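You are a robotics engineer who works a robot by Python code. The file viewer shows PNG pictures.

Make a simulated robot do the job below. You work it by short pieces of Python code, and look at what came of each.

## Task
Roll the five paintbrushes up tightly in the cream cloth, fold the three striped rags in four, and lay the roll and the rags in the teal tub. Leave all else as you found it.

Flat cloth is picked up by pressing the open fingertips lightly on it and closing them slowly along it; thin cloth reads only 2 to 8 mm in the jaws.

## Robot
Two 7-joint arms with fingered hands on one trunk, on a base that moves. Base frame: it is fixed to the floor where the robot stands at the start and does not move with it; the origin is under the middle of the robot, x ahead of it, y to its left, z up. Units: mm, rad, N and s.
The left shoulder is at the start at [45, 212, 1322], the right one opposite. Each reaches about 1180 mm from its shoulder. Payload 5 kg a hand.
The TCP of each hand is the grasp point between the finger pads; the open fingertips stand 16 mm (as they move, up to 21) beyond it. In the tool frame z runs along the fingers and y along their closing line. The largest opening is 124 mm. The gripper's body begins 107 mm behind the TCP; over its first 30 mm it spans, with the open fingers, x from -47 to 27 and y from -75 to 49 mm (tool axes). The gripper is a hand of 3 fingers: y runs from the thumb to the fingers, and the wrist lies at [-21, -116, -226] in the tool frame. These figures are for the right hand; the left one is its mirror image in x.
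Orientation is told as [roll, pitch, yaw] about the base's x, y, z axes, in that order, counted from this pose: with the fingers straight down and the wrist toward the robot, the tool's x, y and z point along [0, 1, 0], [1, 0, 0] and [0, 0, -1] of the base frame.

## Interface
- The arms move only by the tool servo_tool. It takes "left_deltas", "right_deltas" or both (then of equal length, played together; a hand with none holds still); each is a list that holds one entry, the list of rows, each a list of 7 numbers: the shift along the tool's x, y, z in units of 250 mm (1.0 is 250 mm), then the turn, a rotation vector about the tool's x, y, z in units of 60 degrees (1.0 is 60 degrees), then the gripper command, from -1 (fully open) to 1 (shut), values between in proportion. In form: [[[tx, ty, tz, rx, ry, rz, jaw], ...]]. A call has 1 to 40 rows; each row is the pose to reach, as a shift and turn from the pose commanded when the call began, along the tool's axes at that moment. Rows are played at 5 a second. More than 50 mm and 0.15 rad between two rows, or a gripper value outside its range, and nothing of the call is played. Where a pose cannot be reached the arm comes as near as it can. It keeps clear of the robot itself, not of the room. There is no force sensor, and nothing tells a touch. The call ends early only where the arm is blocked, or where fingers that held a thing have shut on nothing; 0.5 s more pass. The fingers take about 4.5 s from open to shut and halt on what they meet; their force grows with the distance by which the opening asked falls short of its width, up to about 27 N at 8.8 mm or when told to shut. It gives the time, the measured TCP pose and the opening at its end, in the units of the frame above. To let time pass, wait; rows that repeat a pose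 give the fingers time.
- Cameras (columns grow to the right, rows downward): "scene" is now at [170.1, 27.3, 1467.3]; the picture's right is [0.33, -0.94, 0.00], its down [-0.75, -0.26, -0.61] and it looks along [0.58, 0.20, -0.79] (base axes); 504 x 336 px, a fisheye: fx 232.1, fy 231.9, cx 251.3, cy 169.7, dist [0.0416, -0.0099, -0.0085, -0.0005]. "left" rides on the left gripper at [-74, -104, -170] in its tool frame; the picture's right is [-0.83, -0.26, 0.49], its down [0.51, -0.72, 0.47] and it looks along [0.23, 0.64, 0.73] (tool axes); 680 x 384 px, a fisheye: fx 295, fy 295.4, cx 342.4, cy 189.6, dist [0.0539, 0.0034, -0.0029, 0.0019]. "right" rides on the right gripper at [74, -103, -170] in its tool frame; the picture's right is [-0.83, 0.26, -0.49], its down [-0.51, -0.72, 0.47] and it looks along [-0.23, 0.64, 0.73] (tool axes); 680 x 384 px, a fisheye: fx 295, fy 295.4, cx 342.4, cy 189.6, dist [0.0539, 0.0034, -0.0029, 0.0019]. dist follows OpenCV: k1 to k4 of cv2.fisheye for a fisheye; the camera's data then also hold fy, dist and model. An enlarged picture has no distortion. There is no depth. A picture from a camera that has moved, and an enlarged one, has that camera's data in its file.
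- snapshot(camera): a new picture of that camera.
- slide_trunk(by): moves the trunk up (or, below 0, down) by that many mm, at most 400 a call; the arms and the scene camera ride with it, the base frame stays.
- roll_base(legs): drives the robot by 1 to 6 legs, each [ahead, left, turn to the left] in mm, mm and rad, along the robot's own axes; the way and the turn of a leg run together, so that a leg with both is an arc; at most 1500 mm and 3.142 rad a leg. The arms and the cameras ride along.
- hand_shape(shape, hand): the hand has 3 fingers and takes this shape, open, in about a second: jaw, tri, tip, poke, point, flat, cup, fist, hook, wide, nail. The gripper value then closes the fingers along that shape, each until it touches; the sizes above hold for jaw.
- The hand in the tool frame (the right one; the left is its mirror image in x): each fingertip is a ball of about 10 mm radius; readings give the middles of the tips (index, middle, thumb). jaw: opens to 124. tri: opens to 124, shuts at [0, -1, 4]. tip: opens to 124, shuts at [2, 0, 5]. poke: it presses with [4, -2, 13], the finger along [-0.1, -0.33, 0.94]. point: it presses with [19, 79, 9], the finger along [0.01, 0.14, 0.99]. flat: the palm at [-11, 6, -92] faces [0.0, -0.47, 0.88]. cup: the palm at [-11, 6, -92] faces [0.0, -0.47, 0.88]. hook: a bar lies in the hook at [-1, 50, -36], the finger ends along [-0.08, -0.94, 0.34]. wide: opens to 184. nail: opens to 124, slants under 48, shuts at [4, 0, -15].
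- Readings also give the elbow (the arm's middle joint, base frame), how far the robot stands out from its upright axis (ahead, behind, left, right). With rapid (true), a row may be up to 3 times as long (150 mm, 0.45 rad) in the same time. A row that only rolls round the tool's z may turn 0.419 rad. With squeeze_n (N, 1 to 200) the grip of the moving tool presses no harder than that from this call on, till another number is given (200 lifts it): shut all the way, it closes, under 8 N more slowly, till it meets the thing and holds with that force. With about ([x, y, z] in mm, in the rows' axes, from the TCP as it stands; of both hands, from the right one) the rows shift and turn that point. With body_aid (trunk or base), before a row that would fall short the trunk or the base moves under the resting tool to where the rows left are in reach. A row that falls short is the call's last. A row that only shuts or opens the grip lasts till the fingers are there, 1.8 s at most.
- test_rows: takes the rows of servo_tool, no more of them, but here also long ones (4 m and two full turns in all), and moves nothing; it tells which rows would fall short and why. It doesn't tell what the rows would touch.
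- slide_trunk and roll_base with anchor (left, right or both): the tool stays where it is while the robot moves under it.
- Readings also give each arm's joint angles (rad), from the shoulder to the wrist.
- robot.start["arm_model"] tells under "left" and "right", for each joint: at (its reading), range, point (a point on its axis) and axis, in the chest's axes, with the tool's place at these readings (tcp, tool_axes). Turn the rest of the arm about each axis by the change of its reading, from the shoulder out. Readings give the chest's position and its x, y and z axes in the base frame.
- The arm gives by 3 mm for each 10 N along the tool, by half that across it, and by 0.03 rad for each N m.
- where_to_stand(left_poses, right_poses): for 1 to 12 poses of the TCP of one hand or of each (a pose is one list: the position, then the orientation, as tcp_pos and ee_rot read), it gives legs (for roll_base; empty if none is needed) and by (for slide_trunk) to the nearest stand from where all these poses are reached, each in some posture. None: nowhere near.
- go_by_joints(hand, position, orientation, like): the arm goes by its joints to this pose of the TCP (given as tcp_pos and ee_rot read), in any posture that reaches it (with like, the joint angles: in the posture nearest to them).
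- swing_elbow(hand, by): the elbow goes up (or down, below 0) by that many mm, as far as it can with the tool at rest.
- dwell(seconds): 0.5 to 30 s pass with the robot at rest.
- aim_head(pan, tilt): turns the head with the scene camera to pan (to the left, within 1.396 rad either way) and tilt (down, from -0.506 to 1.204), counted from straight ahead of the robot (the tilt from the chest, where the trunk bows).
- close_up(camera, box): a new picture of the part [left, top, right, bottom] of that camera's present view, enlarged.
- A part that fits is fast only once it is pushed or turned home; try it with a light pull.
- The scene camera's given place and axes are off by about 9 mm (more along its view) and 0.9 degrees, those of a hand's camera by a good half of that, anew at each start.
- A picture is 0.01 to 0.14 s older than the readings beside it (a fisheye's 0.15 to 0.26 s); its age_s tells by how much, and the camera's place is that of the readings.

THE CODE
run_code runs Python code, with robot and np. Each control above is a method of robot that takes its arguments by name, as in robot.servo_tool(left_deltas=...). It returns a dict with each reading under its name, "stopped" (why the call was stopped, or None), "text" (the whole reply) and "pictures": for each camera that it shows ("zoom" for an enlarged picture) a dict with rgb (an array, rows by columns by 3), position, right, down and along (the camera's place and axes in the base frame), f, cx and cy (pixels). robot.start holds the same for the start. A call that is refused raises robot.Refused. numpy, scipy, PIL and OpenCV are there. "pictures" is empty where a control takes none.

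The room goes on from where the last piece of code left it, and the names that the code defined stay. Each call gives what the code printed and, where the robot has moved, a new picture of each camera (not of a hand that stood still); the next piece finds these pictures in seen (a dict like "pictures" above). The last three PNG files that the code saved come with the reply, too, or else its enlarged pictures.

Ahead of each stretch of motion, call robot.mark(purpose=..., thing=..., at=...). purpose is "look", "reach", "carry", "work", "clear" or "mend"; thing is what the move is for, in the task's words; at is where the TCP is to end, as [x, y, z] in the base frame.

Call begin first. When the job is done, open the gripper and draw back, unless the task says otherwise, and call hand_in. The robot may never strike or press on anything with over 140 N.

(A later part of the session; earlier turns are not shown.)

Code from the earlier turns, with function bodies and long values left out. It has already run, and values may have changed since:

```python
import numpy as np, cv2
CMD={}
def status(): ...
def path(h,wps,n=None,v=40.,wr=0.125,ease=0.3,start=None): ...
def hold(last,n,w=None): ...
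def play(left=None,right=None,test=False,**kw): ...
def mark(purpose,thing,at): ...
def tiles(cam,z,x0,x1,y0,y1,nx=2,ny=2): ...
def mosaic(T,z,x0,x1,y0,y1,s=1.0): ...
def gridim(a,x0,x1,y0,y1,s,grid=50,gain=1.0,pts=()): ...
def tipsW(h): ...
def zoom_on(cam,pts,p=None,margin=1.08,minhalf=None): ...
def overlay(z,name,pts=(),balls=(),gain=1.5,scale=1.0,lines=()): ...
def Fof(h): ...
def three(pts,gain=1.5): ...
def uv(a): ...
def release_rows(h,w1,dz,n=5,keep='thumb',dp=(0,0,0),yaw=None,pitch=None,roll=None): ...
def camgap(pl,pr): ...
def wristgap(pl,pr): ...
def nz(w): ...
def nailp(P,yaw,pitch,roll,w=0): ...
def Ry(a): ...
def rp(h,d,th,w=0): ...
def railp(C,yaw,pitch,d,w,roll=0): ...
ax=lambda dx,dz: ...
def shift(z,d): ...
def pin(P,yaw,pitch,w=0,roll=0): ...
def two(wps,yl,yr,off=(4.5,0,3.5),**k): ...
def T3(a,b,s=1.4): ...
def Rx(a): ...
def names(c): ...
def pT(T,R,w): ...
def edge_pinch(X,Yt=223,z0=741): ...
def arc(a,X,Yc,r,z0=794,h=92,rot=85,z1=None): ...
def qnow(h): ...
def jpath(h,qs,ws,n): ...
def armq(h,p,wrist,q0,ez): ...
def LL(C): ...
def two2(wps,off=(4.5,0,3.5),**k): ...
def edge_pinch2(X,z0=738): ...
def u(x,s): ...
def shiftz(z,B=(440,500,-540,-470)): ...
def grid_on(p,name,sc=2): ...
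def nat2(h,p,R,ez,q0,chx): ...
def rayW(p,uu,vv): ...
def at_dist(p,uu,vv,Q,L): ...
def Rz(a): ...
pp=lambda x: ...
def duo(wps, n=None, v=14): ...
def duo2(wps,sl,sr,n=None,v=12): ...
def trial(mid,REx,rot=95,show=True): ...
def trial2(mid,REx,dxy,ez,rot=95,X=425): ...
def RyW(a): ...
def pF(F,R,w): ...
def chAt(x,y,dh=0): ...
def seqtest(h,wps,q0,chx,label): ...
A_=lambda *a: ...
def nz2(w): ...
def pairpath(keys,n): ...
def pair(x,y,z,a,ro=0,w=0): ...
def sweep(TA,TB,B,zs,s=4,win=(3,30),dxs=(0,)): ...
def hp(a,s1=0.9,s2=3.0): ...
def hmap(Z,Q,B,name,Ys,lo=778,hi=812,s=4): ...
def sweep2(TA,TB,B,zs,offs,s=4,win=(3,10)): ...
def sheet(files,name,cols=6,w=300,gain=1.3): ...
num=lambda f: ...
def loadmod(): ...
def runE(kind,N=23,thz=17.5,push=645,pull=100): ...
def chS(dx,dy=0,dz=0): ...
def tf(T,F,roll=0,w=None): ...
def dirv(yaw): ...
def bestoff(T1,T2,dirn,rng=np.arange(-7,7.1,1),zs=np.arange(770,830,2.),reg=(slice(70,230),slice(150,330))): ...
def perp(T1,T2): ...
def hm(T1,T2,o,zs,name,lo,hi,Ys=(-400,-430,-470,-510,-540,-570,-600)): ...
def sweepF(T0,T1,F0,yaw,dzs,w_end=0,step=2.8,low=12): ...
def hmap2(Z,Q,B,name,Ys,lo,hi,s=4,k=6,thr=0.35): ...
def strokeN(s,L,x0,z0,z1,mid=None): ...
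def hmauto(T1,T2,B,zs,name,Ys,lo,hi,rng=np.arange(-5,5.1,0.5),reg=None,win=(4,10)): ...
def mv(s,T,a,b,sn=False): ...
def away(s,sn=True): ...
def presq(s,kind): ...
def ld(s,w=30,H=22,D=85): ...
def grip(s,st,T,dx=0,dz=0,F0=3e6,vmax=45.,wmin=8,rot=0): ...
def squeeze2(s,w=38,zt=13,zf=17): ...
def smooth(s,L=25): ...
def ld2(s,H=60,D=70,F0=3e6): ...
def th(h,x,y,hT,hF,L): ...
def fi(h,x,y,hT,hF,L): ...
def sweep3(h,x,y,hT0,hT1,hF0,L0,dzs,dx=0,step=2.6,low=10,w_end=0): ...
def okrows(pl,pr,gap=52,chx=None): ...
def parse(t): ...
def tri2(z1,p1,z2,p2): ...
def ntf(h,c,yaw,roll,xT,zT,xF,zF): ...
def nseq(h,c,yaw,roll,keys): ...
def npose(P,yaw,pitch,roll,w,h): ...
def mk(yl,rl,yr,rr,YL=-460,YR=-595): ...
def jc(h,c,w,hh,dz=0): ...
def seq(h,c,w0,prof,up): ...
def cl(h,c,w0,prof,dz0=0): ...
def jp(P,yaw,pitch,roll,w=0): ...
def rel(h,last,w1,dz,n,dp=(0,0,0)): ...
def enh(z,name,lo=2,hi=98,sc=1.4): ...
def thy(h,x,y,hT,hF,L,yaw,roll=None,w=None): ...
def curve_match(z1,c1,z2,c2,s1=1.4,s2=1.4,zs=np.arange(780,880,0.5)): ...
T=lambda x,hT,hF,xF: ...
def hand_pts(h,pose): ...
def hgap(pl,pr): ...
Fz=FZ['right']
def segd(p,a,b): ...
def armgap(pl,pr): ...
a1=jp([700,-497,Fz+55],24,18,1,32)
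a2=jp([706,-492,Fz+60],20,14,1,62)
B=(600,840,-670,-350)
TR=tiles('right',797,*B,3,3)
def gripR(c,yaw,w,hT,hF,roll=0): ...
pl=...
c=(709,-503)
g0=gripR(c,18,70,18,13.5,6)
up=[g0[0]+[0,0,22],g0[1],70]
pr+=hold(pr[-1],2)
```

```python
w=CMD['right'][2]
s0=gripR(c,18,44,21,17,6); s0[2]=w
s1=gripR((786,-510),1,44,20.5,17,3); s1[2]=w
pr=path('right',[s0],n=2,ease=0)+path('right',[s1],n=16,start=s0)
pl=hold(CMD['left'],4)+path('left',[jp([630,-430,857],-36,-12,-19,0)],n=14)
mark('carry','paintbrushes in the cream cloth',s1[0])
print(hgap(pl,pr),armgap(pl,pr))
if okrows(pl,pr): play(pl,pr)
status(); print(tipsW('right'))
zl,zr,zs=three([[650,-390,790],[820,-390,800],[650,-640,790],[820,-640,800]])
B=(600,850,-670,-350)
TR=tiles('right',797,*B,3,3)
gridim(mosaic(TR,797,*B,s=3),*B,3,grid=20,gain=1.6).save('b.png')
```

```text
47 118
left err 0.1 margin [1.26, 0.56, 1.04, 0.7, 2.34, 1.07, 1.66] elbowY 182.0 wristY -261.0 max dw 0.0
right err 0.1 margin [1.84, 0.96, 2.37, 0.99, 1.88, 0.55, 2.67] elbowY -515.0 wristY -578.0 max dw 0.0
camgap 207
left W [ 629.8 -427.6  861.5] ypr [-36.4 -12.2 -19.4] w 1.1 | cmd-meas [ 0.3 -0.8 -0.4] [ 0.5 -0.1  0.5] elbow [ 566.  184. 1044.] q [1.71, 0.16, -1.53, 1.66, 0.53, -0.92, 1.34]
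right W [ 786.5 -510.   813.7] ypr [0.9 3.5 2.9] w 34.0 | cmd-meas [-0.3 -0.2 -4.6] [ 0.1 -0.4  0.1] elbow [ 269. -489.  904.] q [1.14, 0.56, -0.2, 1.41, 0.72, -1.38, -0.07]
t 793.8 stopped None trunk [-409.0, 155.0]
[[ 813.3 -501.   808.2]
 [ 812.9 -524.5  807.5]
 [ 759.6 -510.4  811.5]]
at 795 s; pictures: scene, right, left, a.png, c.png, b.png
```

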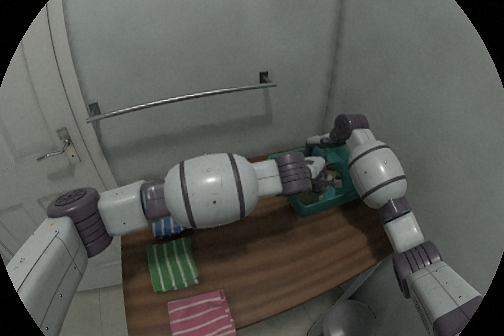

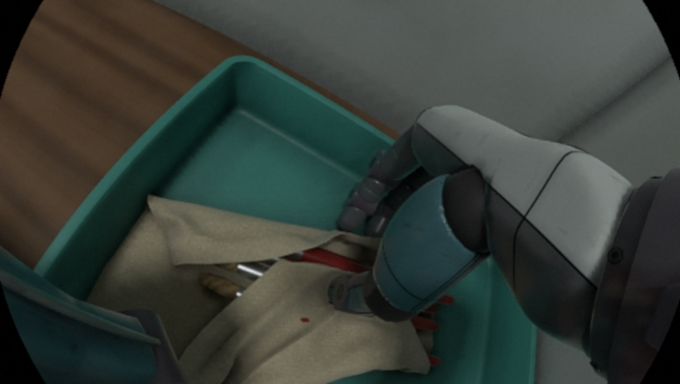

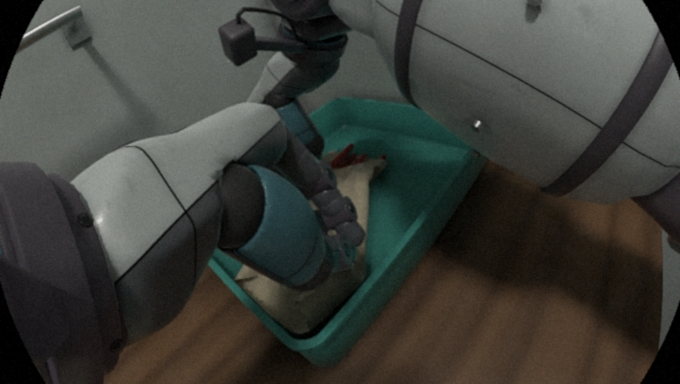

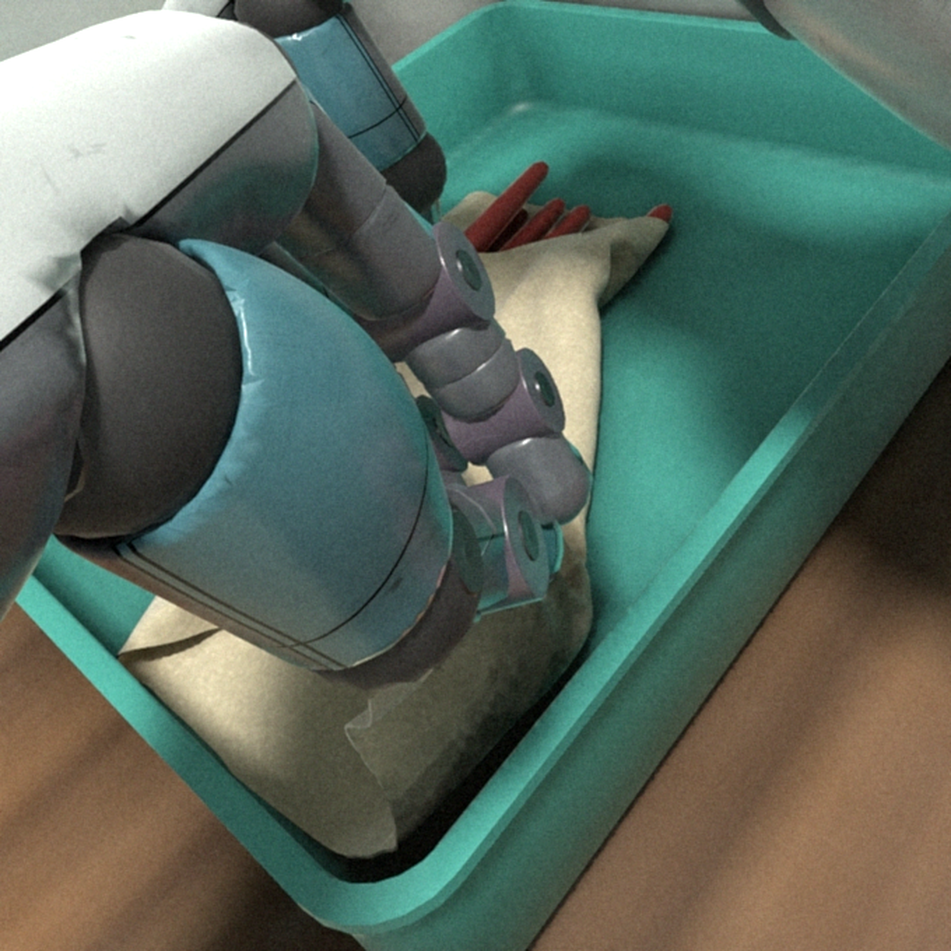

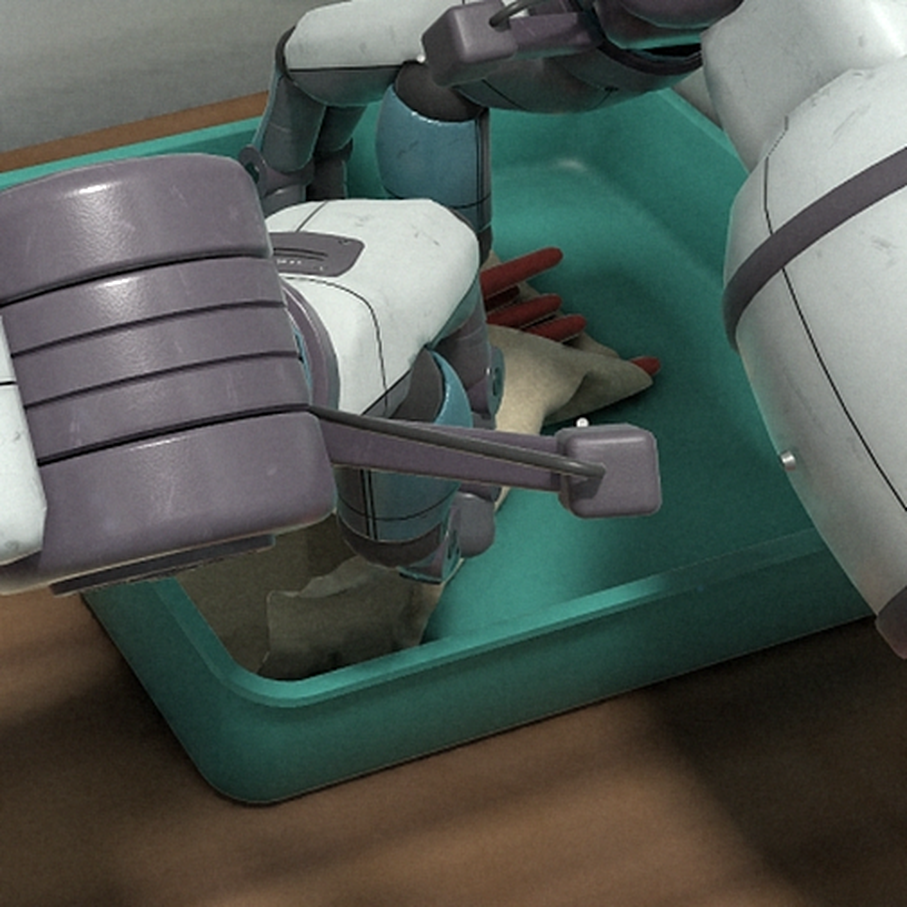

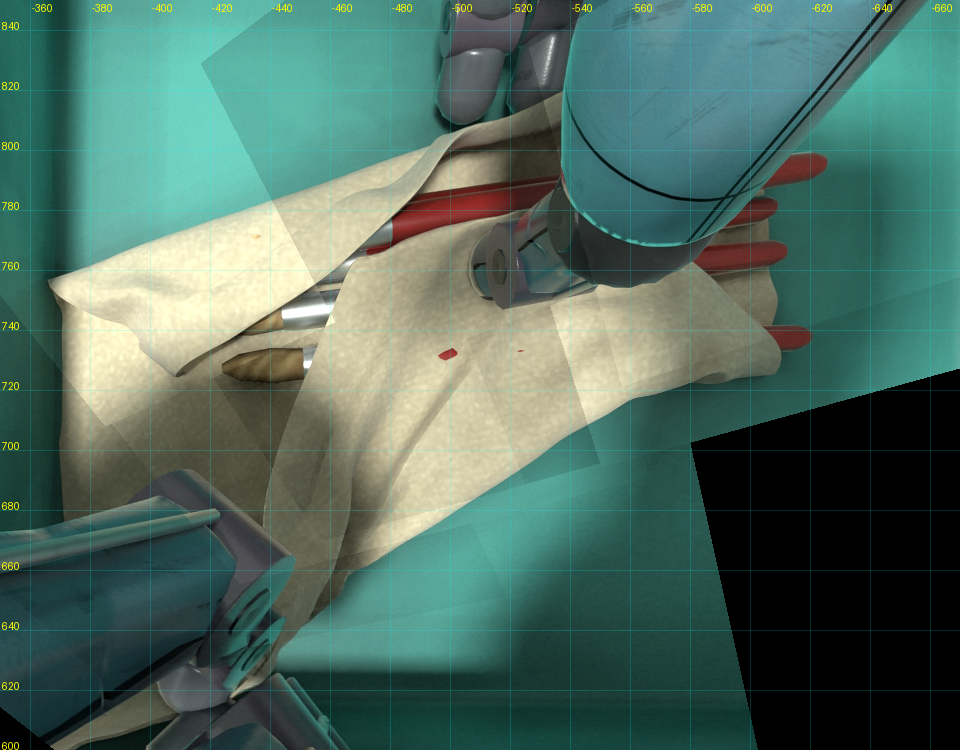

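```python
zr=zoom_on('right',[[750,-500,803]],minhalf=85); overlay(zr,'a.png',gain=1.7,scale=1.4)
zl=zoom_on('left',[[750,-580,803]],minhalf=36); overlay(zl,'b.png',gain=1.9,scale=1.4)
zr2=zoom_on('right',[[690,-500,803]],minhalf=110); overlay(zr2,'c.png',gain=1.7,scale=1.4)
```

```text
at 795 s; pictures: a.png, b.png, c.png
```

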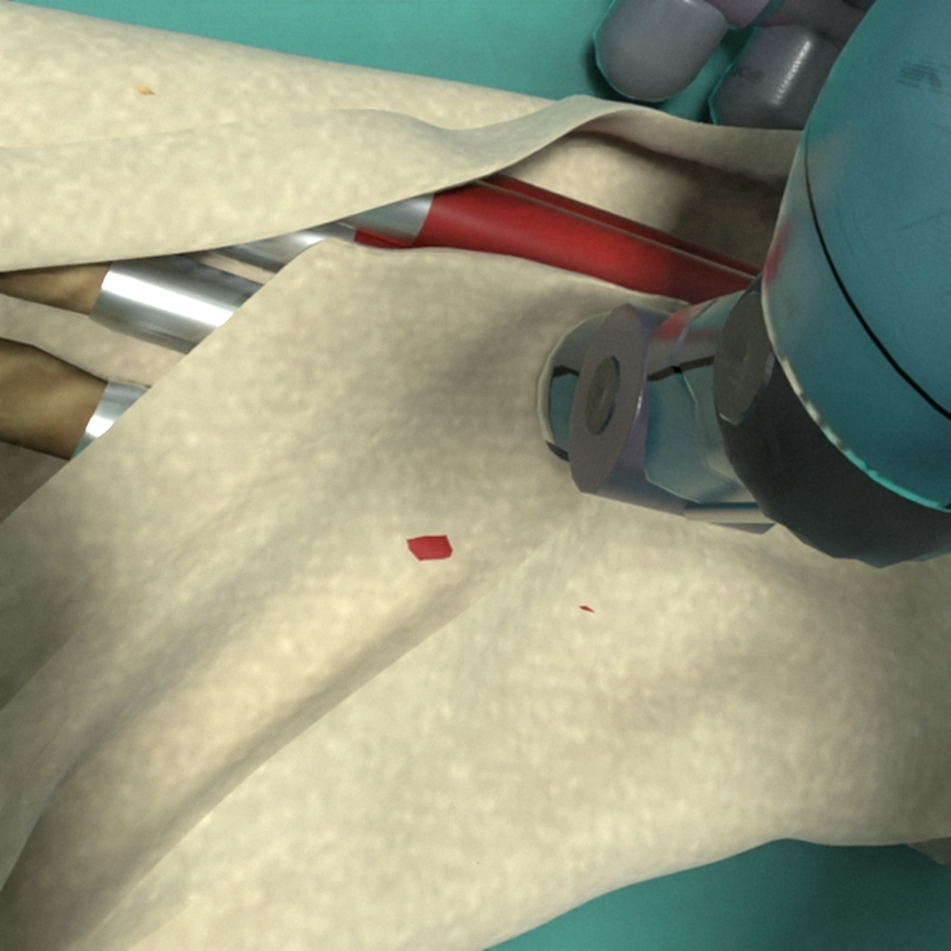

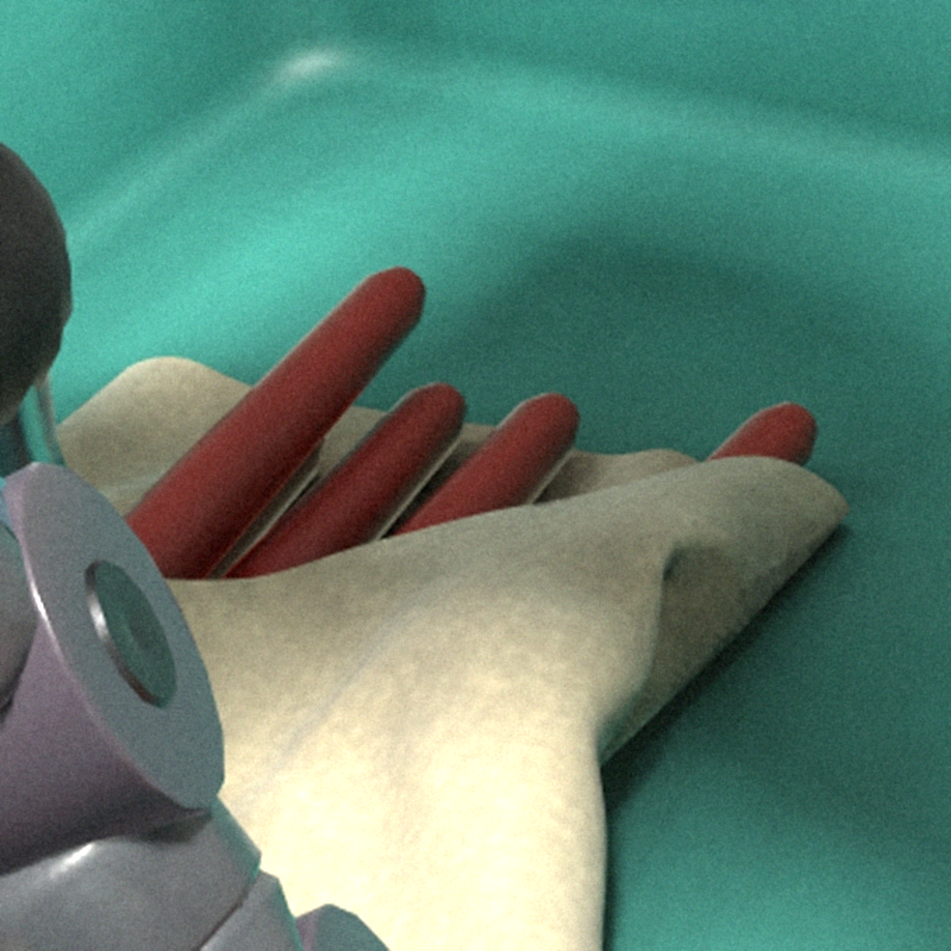

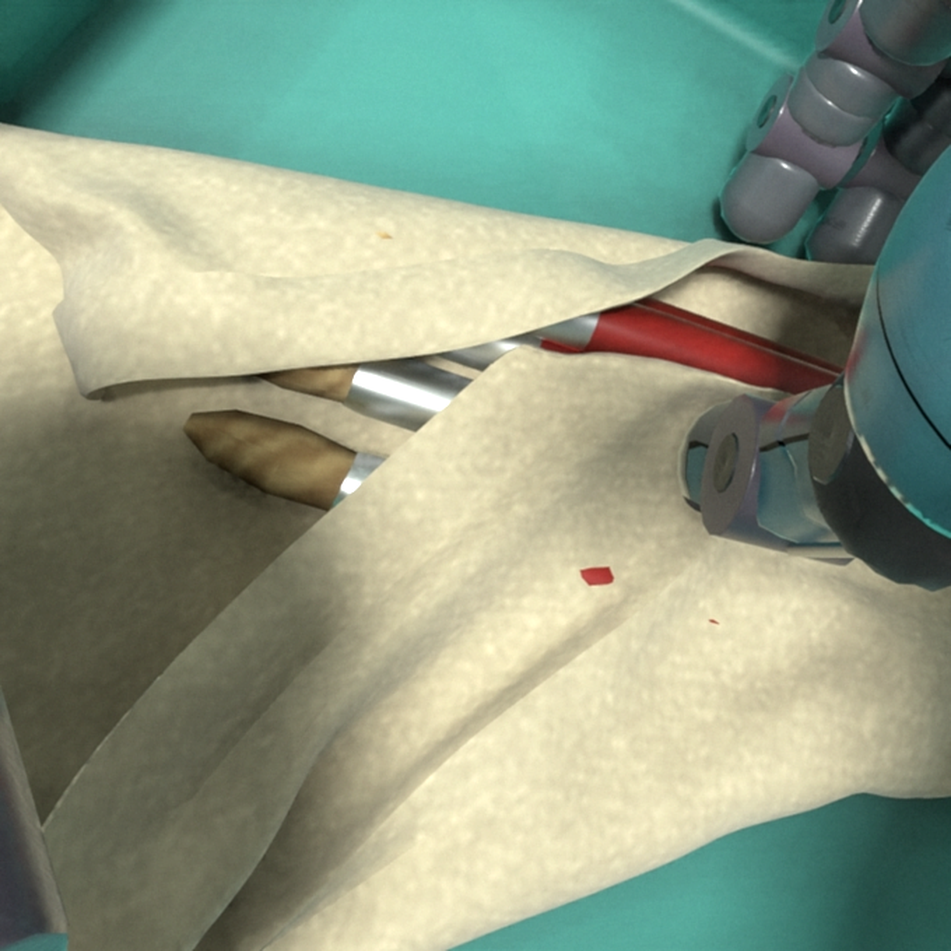

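```python
keys=[(760,-510,26.0,27,55),(756,-512,25.8,33,59),(745,-518,24.5,42,70),(733,-524,25.5,45,81),(722,-530,24.5,46,91),(712,-536,20.5,46,101),(703,-541,14.5,46,110),(695,-546,13,46,116),(660,-565,13,44,120)]
K=np.array(keys,float); s=np.r_[0,np.cumsum(np.hypot(np.diff(K[:,0]),np.diff(K[:,1])))]
ss=np.r_[0,np.arange(4,s[-1],4.6),s[-1]]
pr=[thy('right',*[np.interp(t,s,K[:,j]) for j in range(5)],np.interp(t,[0,s[-1]],[1,0]),3) for t in ss]
pl=hold(CMD['left'],len(pr)); print(len(pr),hgap(pl,pr),armgap(pl,pr))
mark('mend','cream cloth: stroke the folded-in corner out',pr[-1][0])
if okrows(pl,pr) and hgap(pl,pr)>44: play(None,pr,squeeze_n=200)
status(); print(tipsW('right'))
zl,zr,zs=three([[610,-450,790],[820,-450,800],[610,-640,790],[820,-640,800]])
```

```text
26 23 122
left err 0.0 margin [1.25, 0.56, 1.04, 0.85, 2.34, 1.07, 1.66] elbowY 182.0 wristY -261.0 max dw 0.0
right err 0.2 margin [1.87, 0.96, 2.4, 0.86, 2.02, 0.69, 2.85] elbowY -511.0 wristY -598.0 max dw 4.7
camgap 167
left W [ 629.8 -427.6  861.5] ypr [-36.4 -12.2 -19.4] w 1.1 | cmd-meas [ 0.3 -0.8 -0.4] [ 0.5 -0.1  0.5] elbow [ 566.  184. 1044.] q [1.71, 0.16, -1.53, 1.66, 0.53, -0.92, 1.34]
right W [ 786.5 -510.   813.7] ypr [0.9 3.5 2.9] w 34.0 | cmd-meas [-0.3 -0.2 -4.6] [ 0.1 -0.4  0.1] elbow [ 269. -489.  904.] q [1.14, 0.56, -0.2, 1.41, 0.72, -1.38, -0.07]
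t 793.8 stopped None trunk [-409.0, 155.0]
[[ 813.3 -501.   808.2]
 [ 812.9 -524.5  807.5]
 [ 759.6 -510.4  811.5]]
at 795 s; pictures: a.png, b.png, c.png
```

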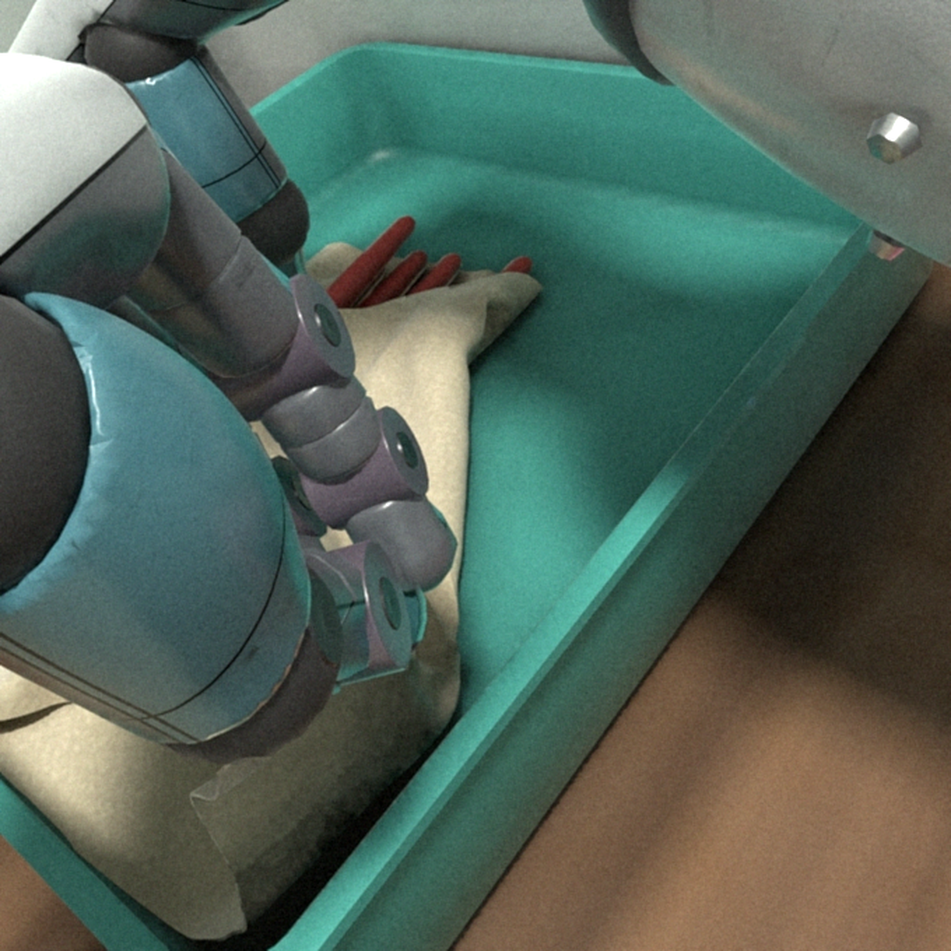

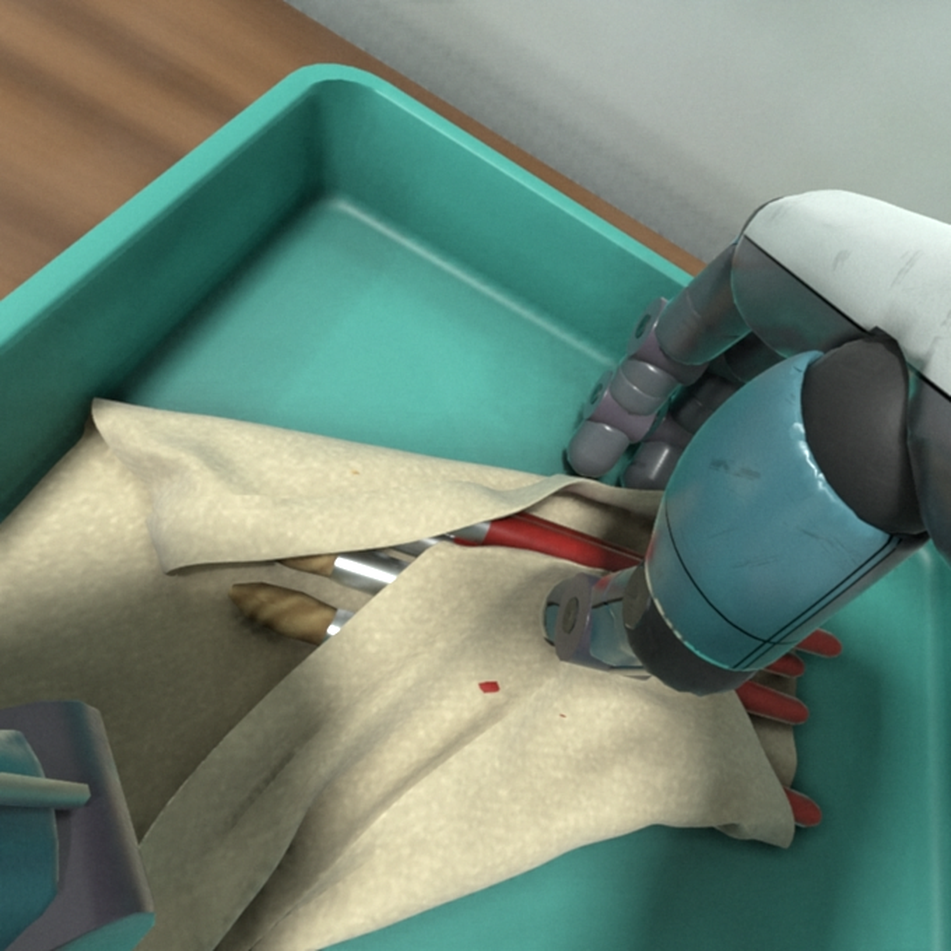

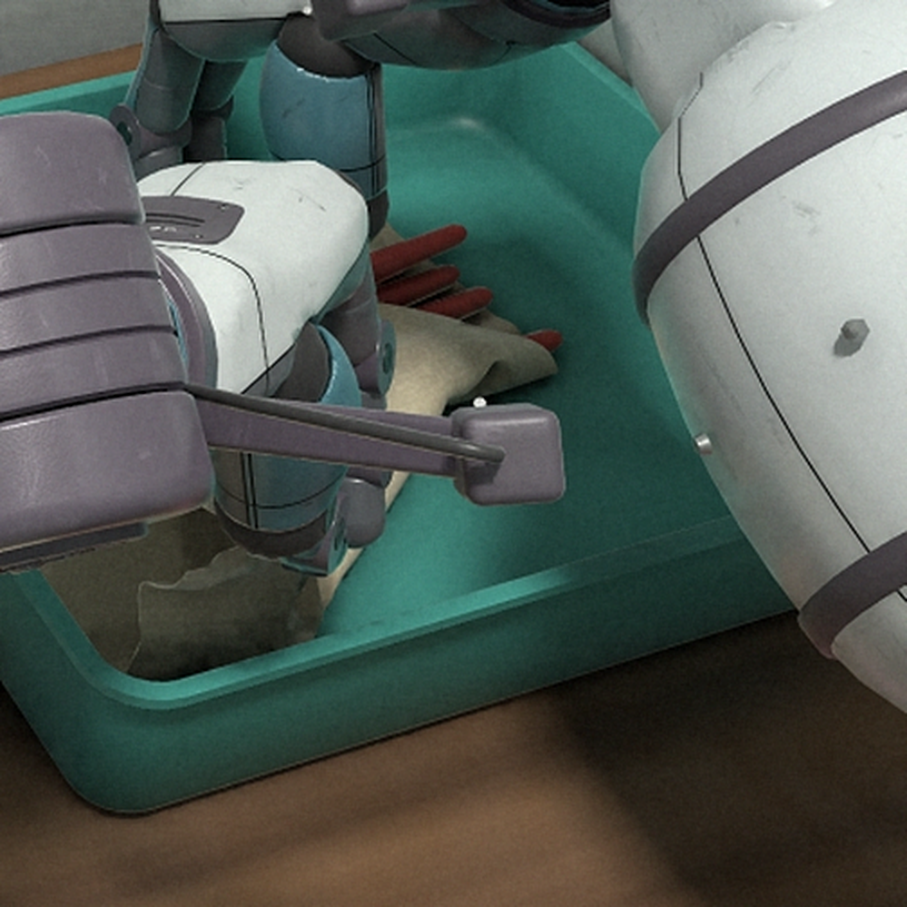

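```python
pr=[thy('right',*[np.interp(t,s,K[:,j]) for j in range(5)],np.interp(t,[0,25,70,s[-1]],[1,4,4,0]),np.interp(t,[0,25,70,s[-1]],[3,5,5,3])) for t in ss]
pl=path('left',[jp([585,-414,858],-45,-18,-25,0)],n=8); pl+=hold(pl[-1],len(pr)-8)
print(len(pr),hgap(pl,pr),armgap(pl,pr))
if okrows(pl,pr) and hgap(pl,pr)>44: play(pl,pr,squeeze_n=200)
status(); print(tipsW('right'))
zl,zr,zs=three([[610,-450,790],[820,-450,800],[610,-640,790],[820,-640,800]])
```

```text
26 31 122
left err 0.2 margin [1.26, 0.57, 1.03, 0.74, 2.34, 1.09, 1.66] elbowY 186.0 wristY -257.0 max dw 0.0
right err 0.1 margin [1.87, 0.96, 2.4, 0.86, 1.95, 0.69, 2.76] elbowY -508.0 wristY -598.0 max dw 4.7
camgap 195
left W [ 629.8 -427.6  861.5] ypr [-36.4 -12.2 -19.4] w 1.1 | cmd-meas [ 0.3 -0.8 -0.4] [ 0.5 -0.1  0.5] elbow [ 566.  184. 1044.] q [1.71, 0.16, -1.53, 1.66, 0.53, -0.92, 1.34]
right W [ 786.5 -510.   813.7] ypr [0.9 3.5 2.9] w 34.0 | cmd-meas [-0.3 -0.2 -4.6] [ 0.1 -0.4  0.1] elbow [ 269. -489.  904.] q [1.14, 0.56, -0.2, 1.41, 0.72, -1.38, -0.07]
t 793.8 stopped None trunk [-409.0, 155.0]
[[ 813.3 -501.   808.2]
 [ 812.9 -524.5  807.5]
 [ 759.6 -510.4  811.5]]
at 795 s; pictures: a.png, b.png, c.png
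```

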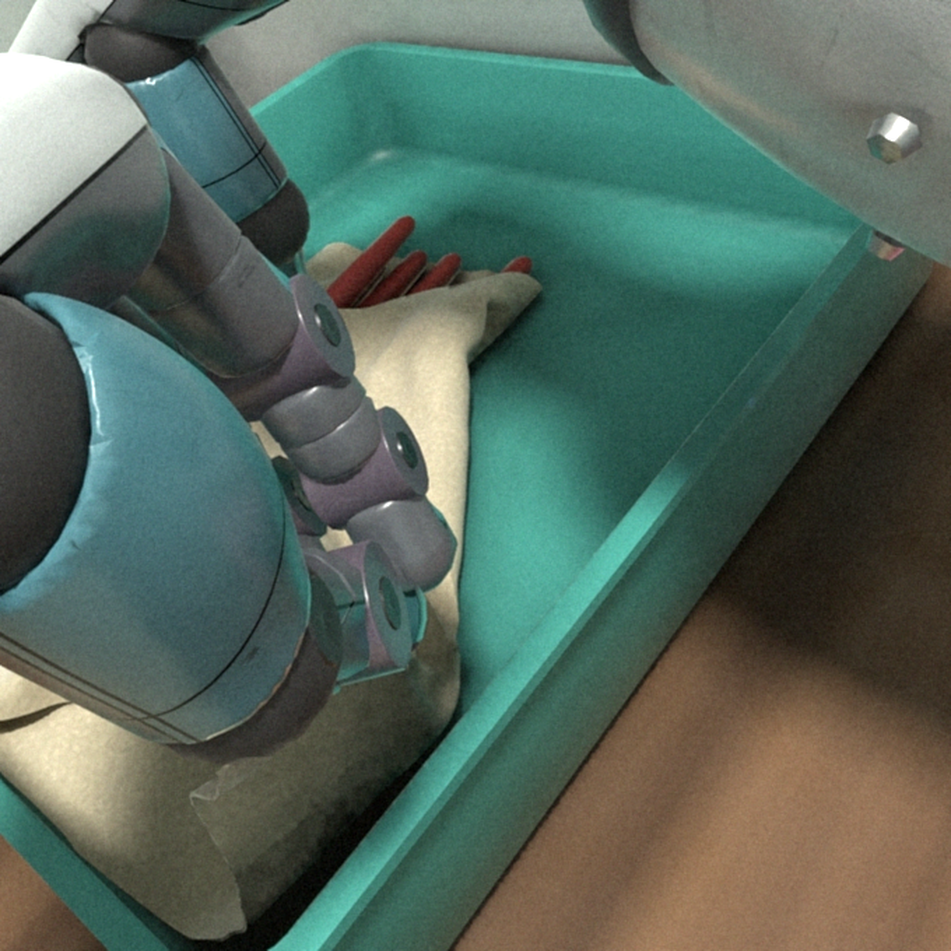

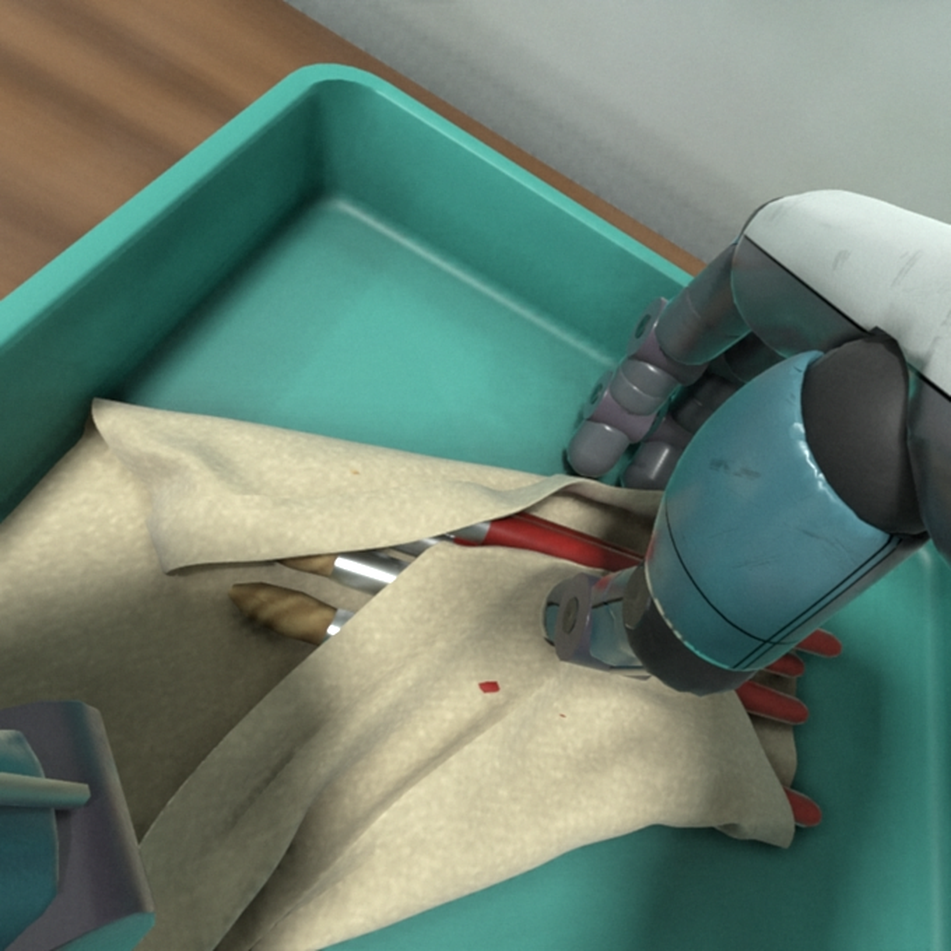

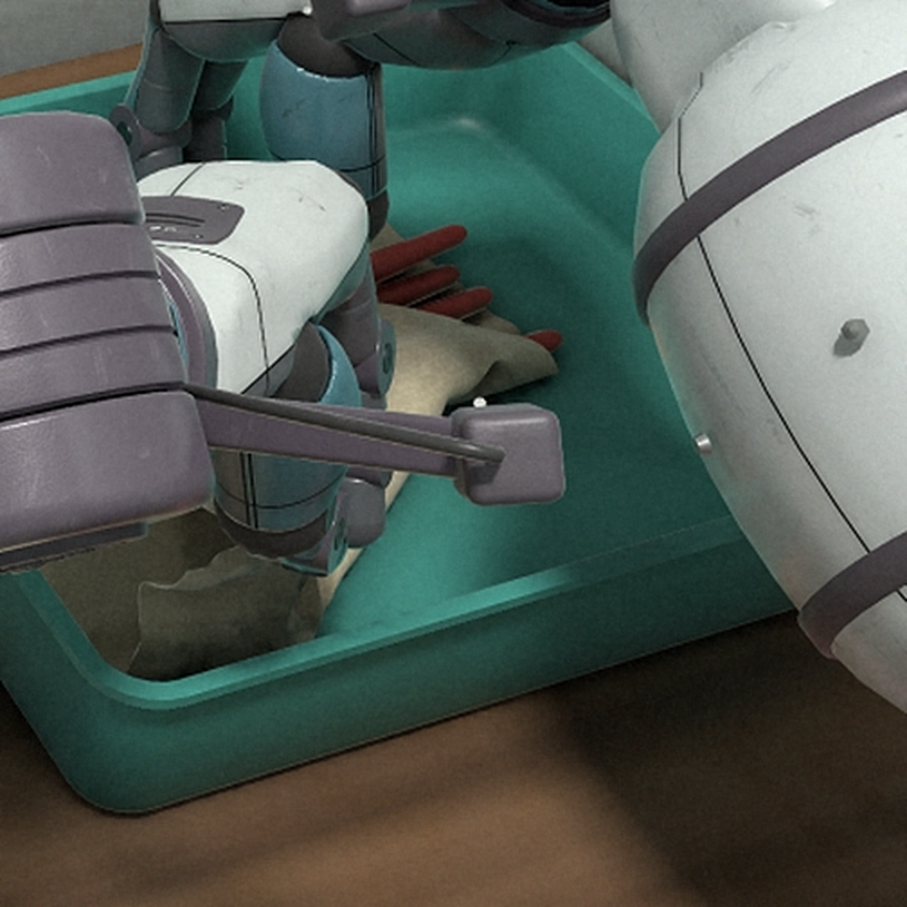

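```python
st=[thy('right',*[np.interp(t,s,K[:,j]) for j in range(5)],np.interp(t,[0,25,70,s[-1]],[1,5,5,0]),np.interp(t,[0,25,70,s[-1]],[3,6,6,3])) for t in ss]
e0=thy('right',760,-510,25.5,24,54.5,1,3)
pr=path('right',[e0],n=5,ease=0)+st
pl=path('left',[jp([578,-412,858],-46,-19,-26,0)],n=9); pl+=hold(pl[-1],len(pr)-9)
print([hgap([a],[b]) for a,b in zip(pl,pr)],armgap(pl,pr))
ok=okrows(pl,pr) and hgap(pl,pr)>44
if ok:
    play(pl,pr,squeeze_n=200)
    status(); print(tipsW('right'))
    zl,zr,zs=three([[610,-450,790],[820,-450,800],[610,-640,790],[820,-640,800]])
```

```text
[49, 56, 63, 68, 73, 72, 64, 62, 60, 58, 61, 64, 65, 66, 66, 67, 67, 67, 67, 67, 68, 69, 69, 70, 70, 71, 72, 73, 74, 75, 76] 119
left err 0.2 margin [1.26, 0.57, 1.03, 0.73, 2.34, 1.09, 1.66] elbowY 186.0 wristY -257.0 max dw 0.0
right err 0.1 margin [1.84, 0.96, 2.37, 0.86, 1.91, 0.64, 2.73] elbowY -507.0 wristY -599.0 max dw 4.7
camgap 209
left W [ 578.6 -408.9  862.1] ypr [-46.2 -19.1 -26.4] w 1.1 | cmd-meas [-0.1 -0.8 -0.4] [ 0.3 -0.2  0.3] elbow [ 557.  241. 1019.] q [1.65, 0.28, -1.53, 1.78, 0.48, -0.66, 1.28]
right W [ 719.1 -565.3  818.1] ypr [  0.2 -14.4   2.9] w 102.9 | cmd-meas [-0.2  0.1  0.7] [ 0.1 -0.1 -0.1] elbow [ 144. -507.  859.] q [0.81, 0.64, 0.06, 1.65, 0.84, -1.1, -0.17]
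t 802.1 stopped None trunk [-409.0, 155.0]
[[ 780.2 -555.9  828.7]
 [ 779.8 -580.7  828.7]
 [ 659.2 -565.6  799.8]]
at 802 s; pictures: scene, right, left, a.png, b.png, c.png
```

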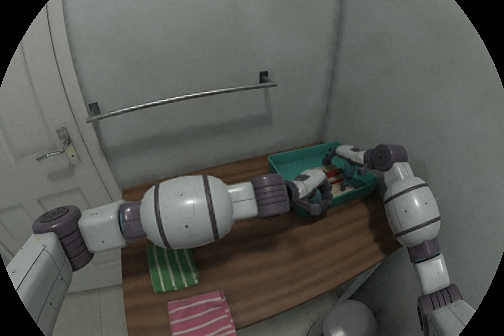

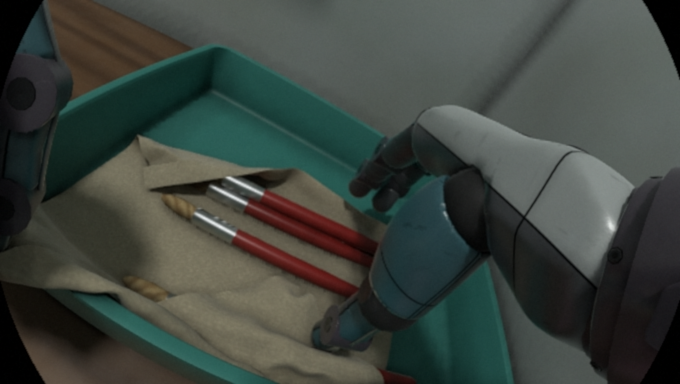

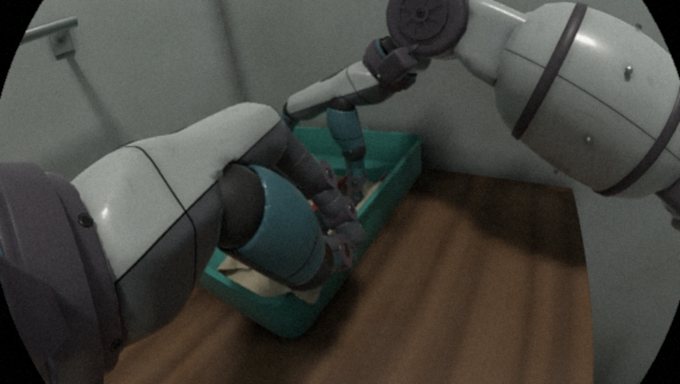

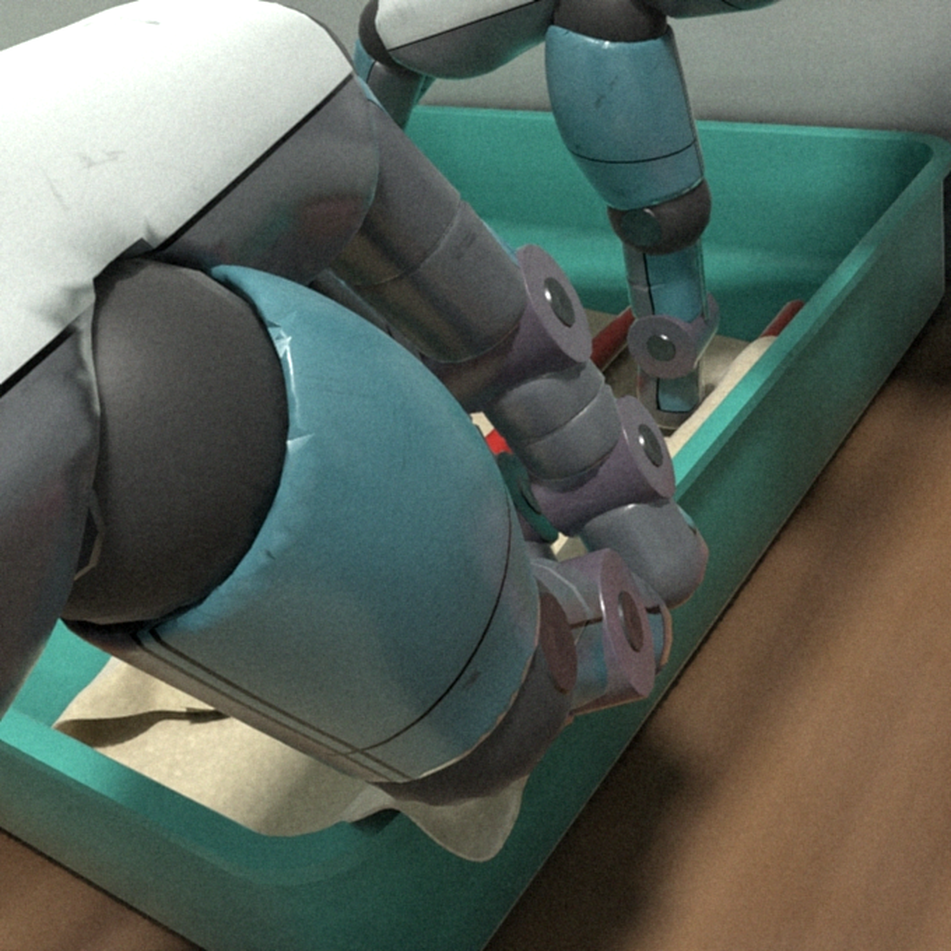

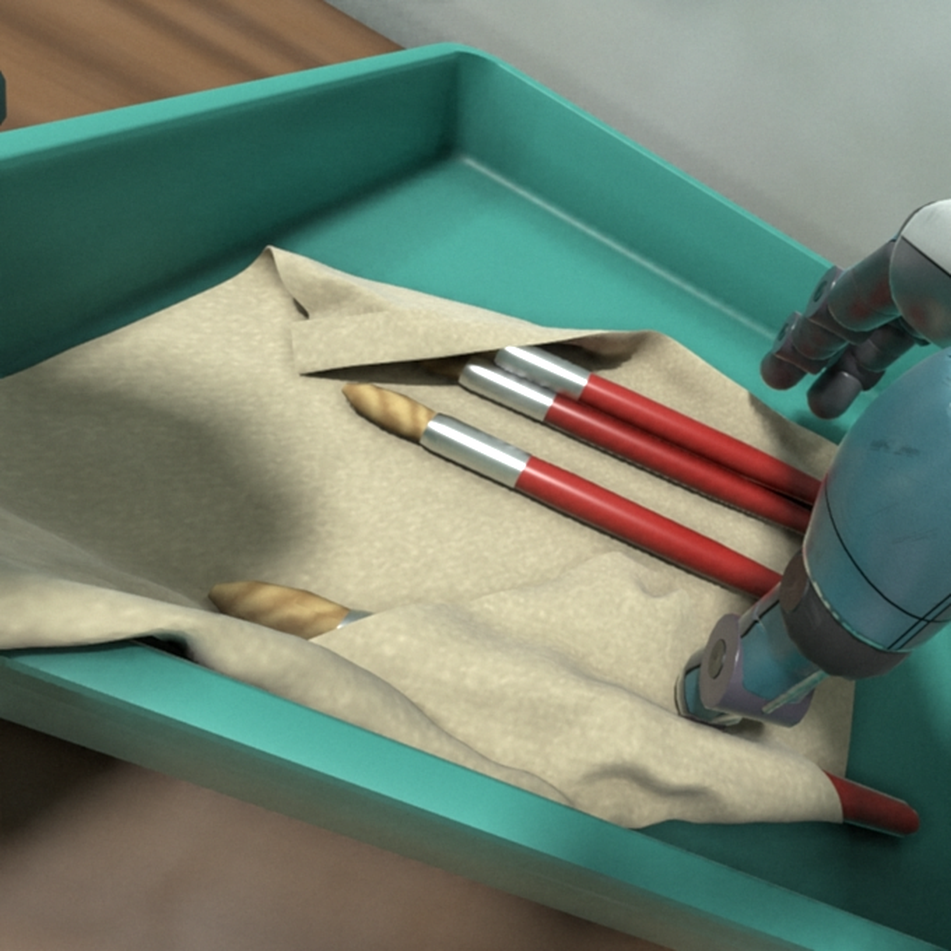

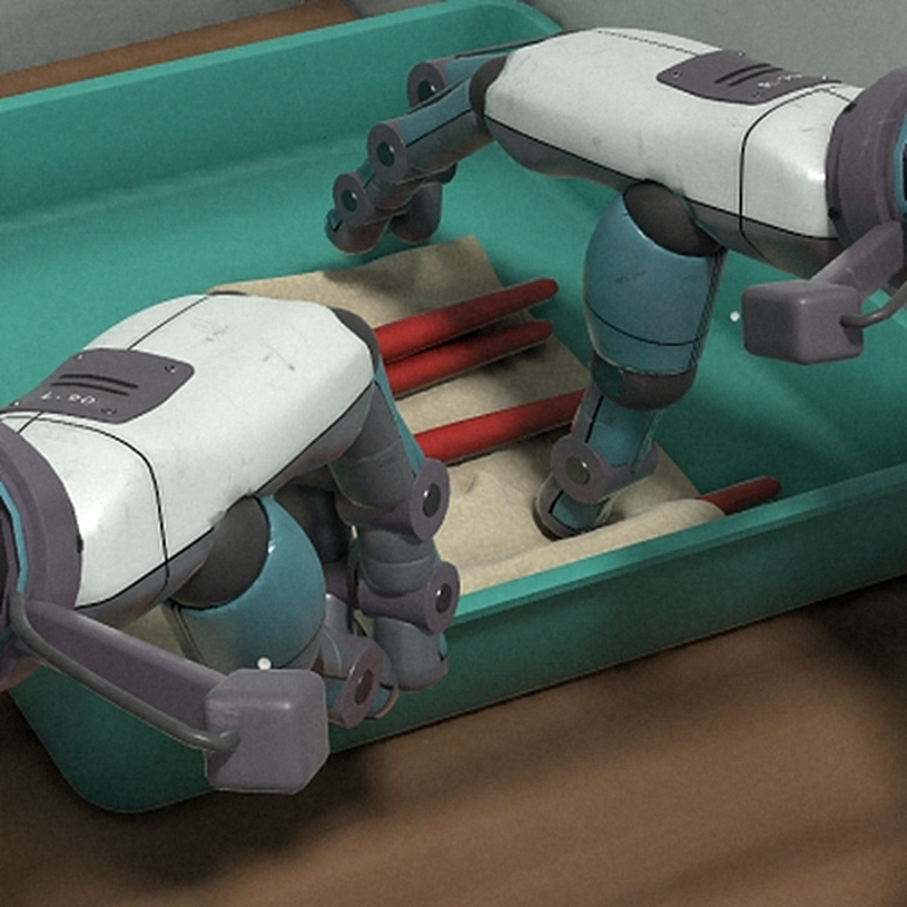

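```python
B=(580,850,-680,-350)
TR=tiles('right',792,*B,3,3)
gridim(mosaic(TR,792,*B,s=3),*B,3,grid=20,gain=1.6).save('a.png')
zr=zoom_on('right',[[760,-490,795]],minhalf=55); overlay(zr,'b.png',gain=1.8,scale=1.4)
zr=zoom_on('right',[[650,-530,795]],minhalf=110); overlay(zr,'c.png',gain=1.7,scale=1.4)
```

```text
at 802 s; pictures: a.png, b.png, c.png
```

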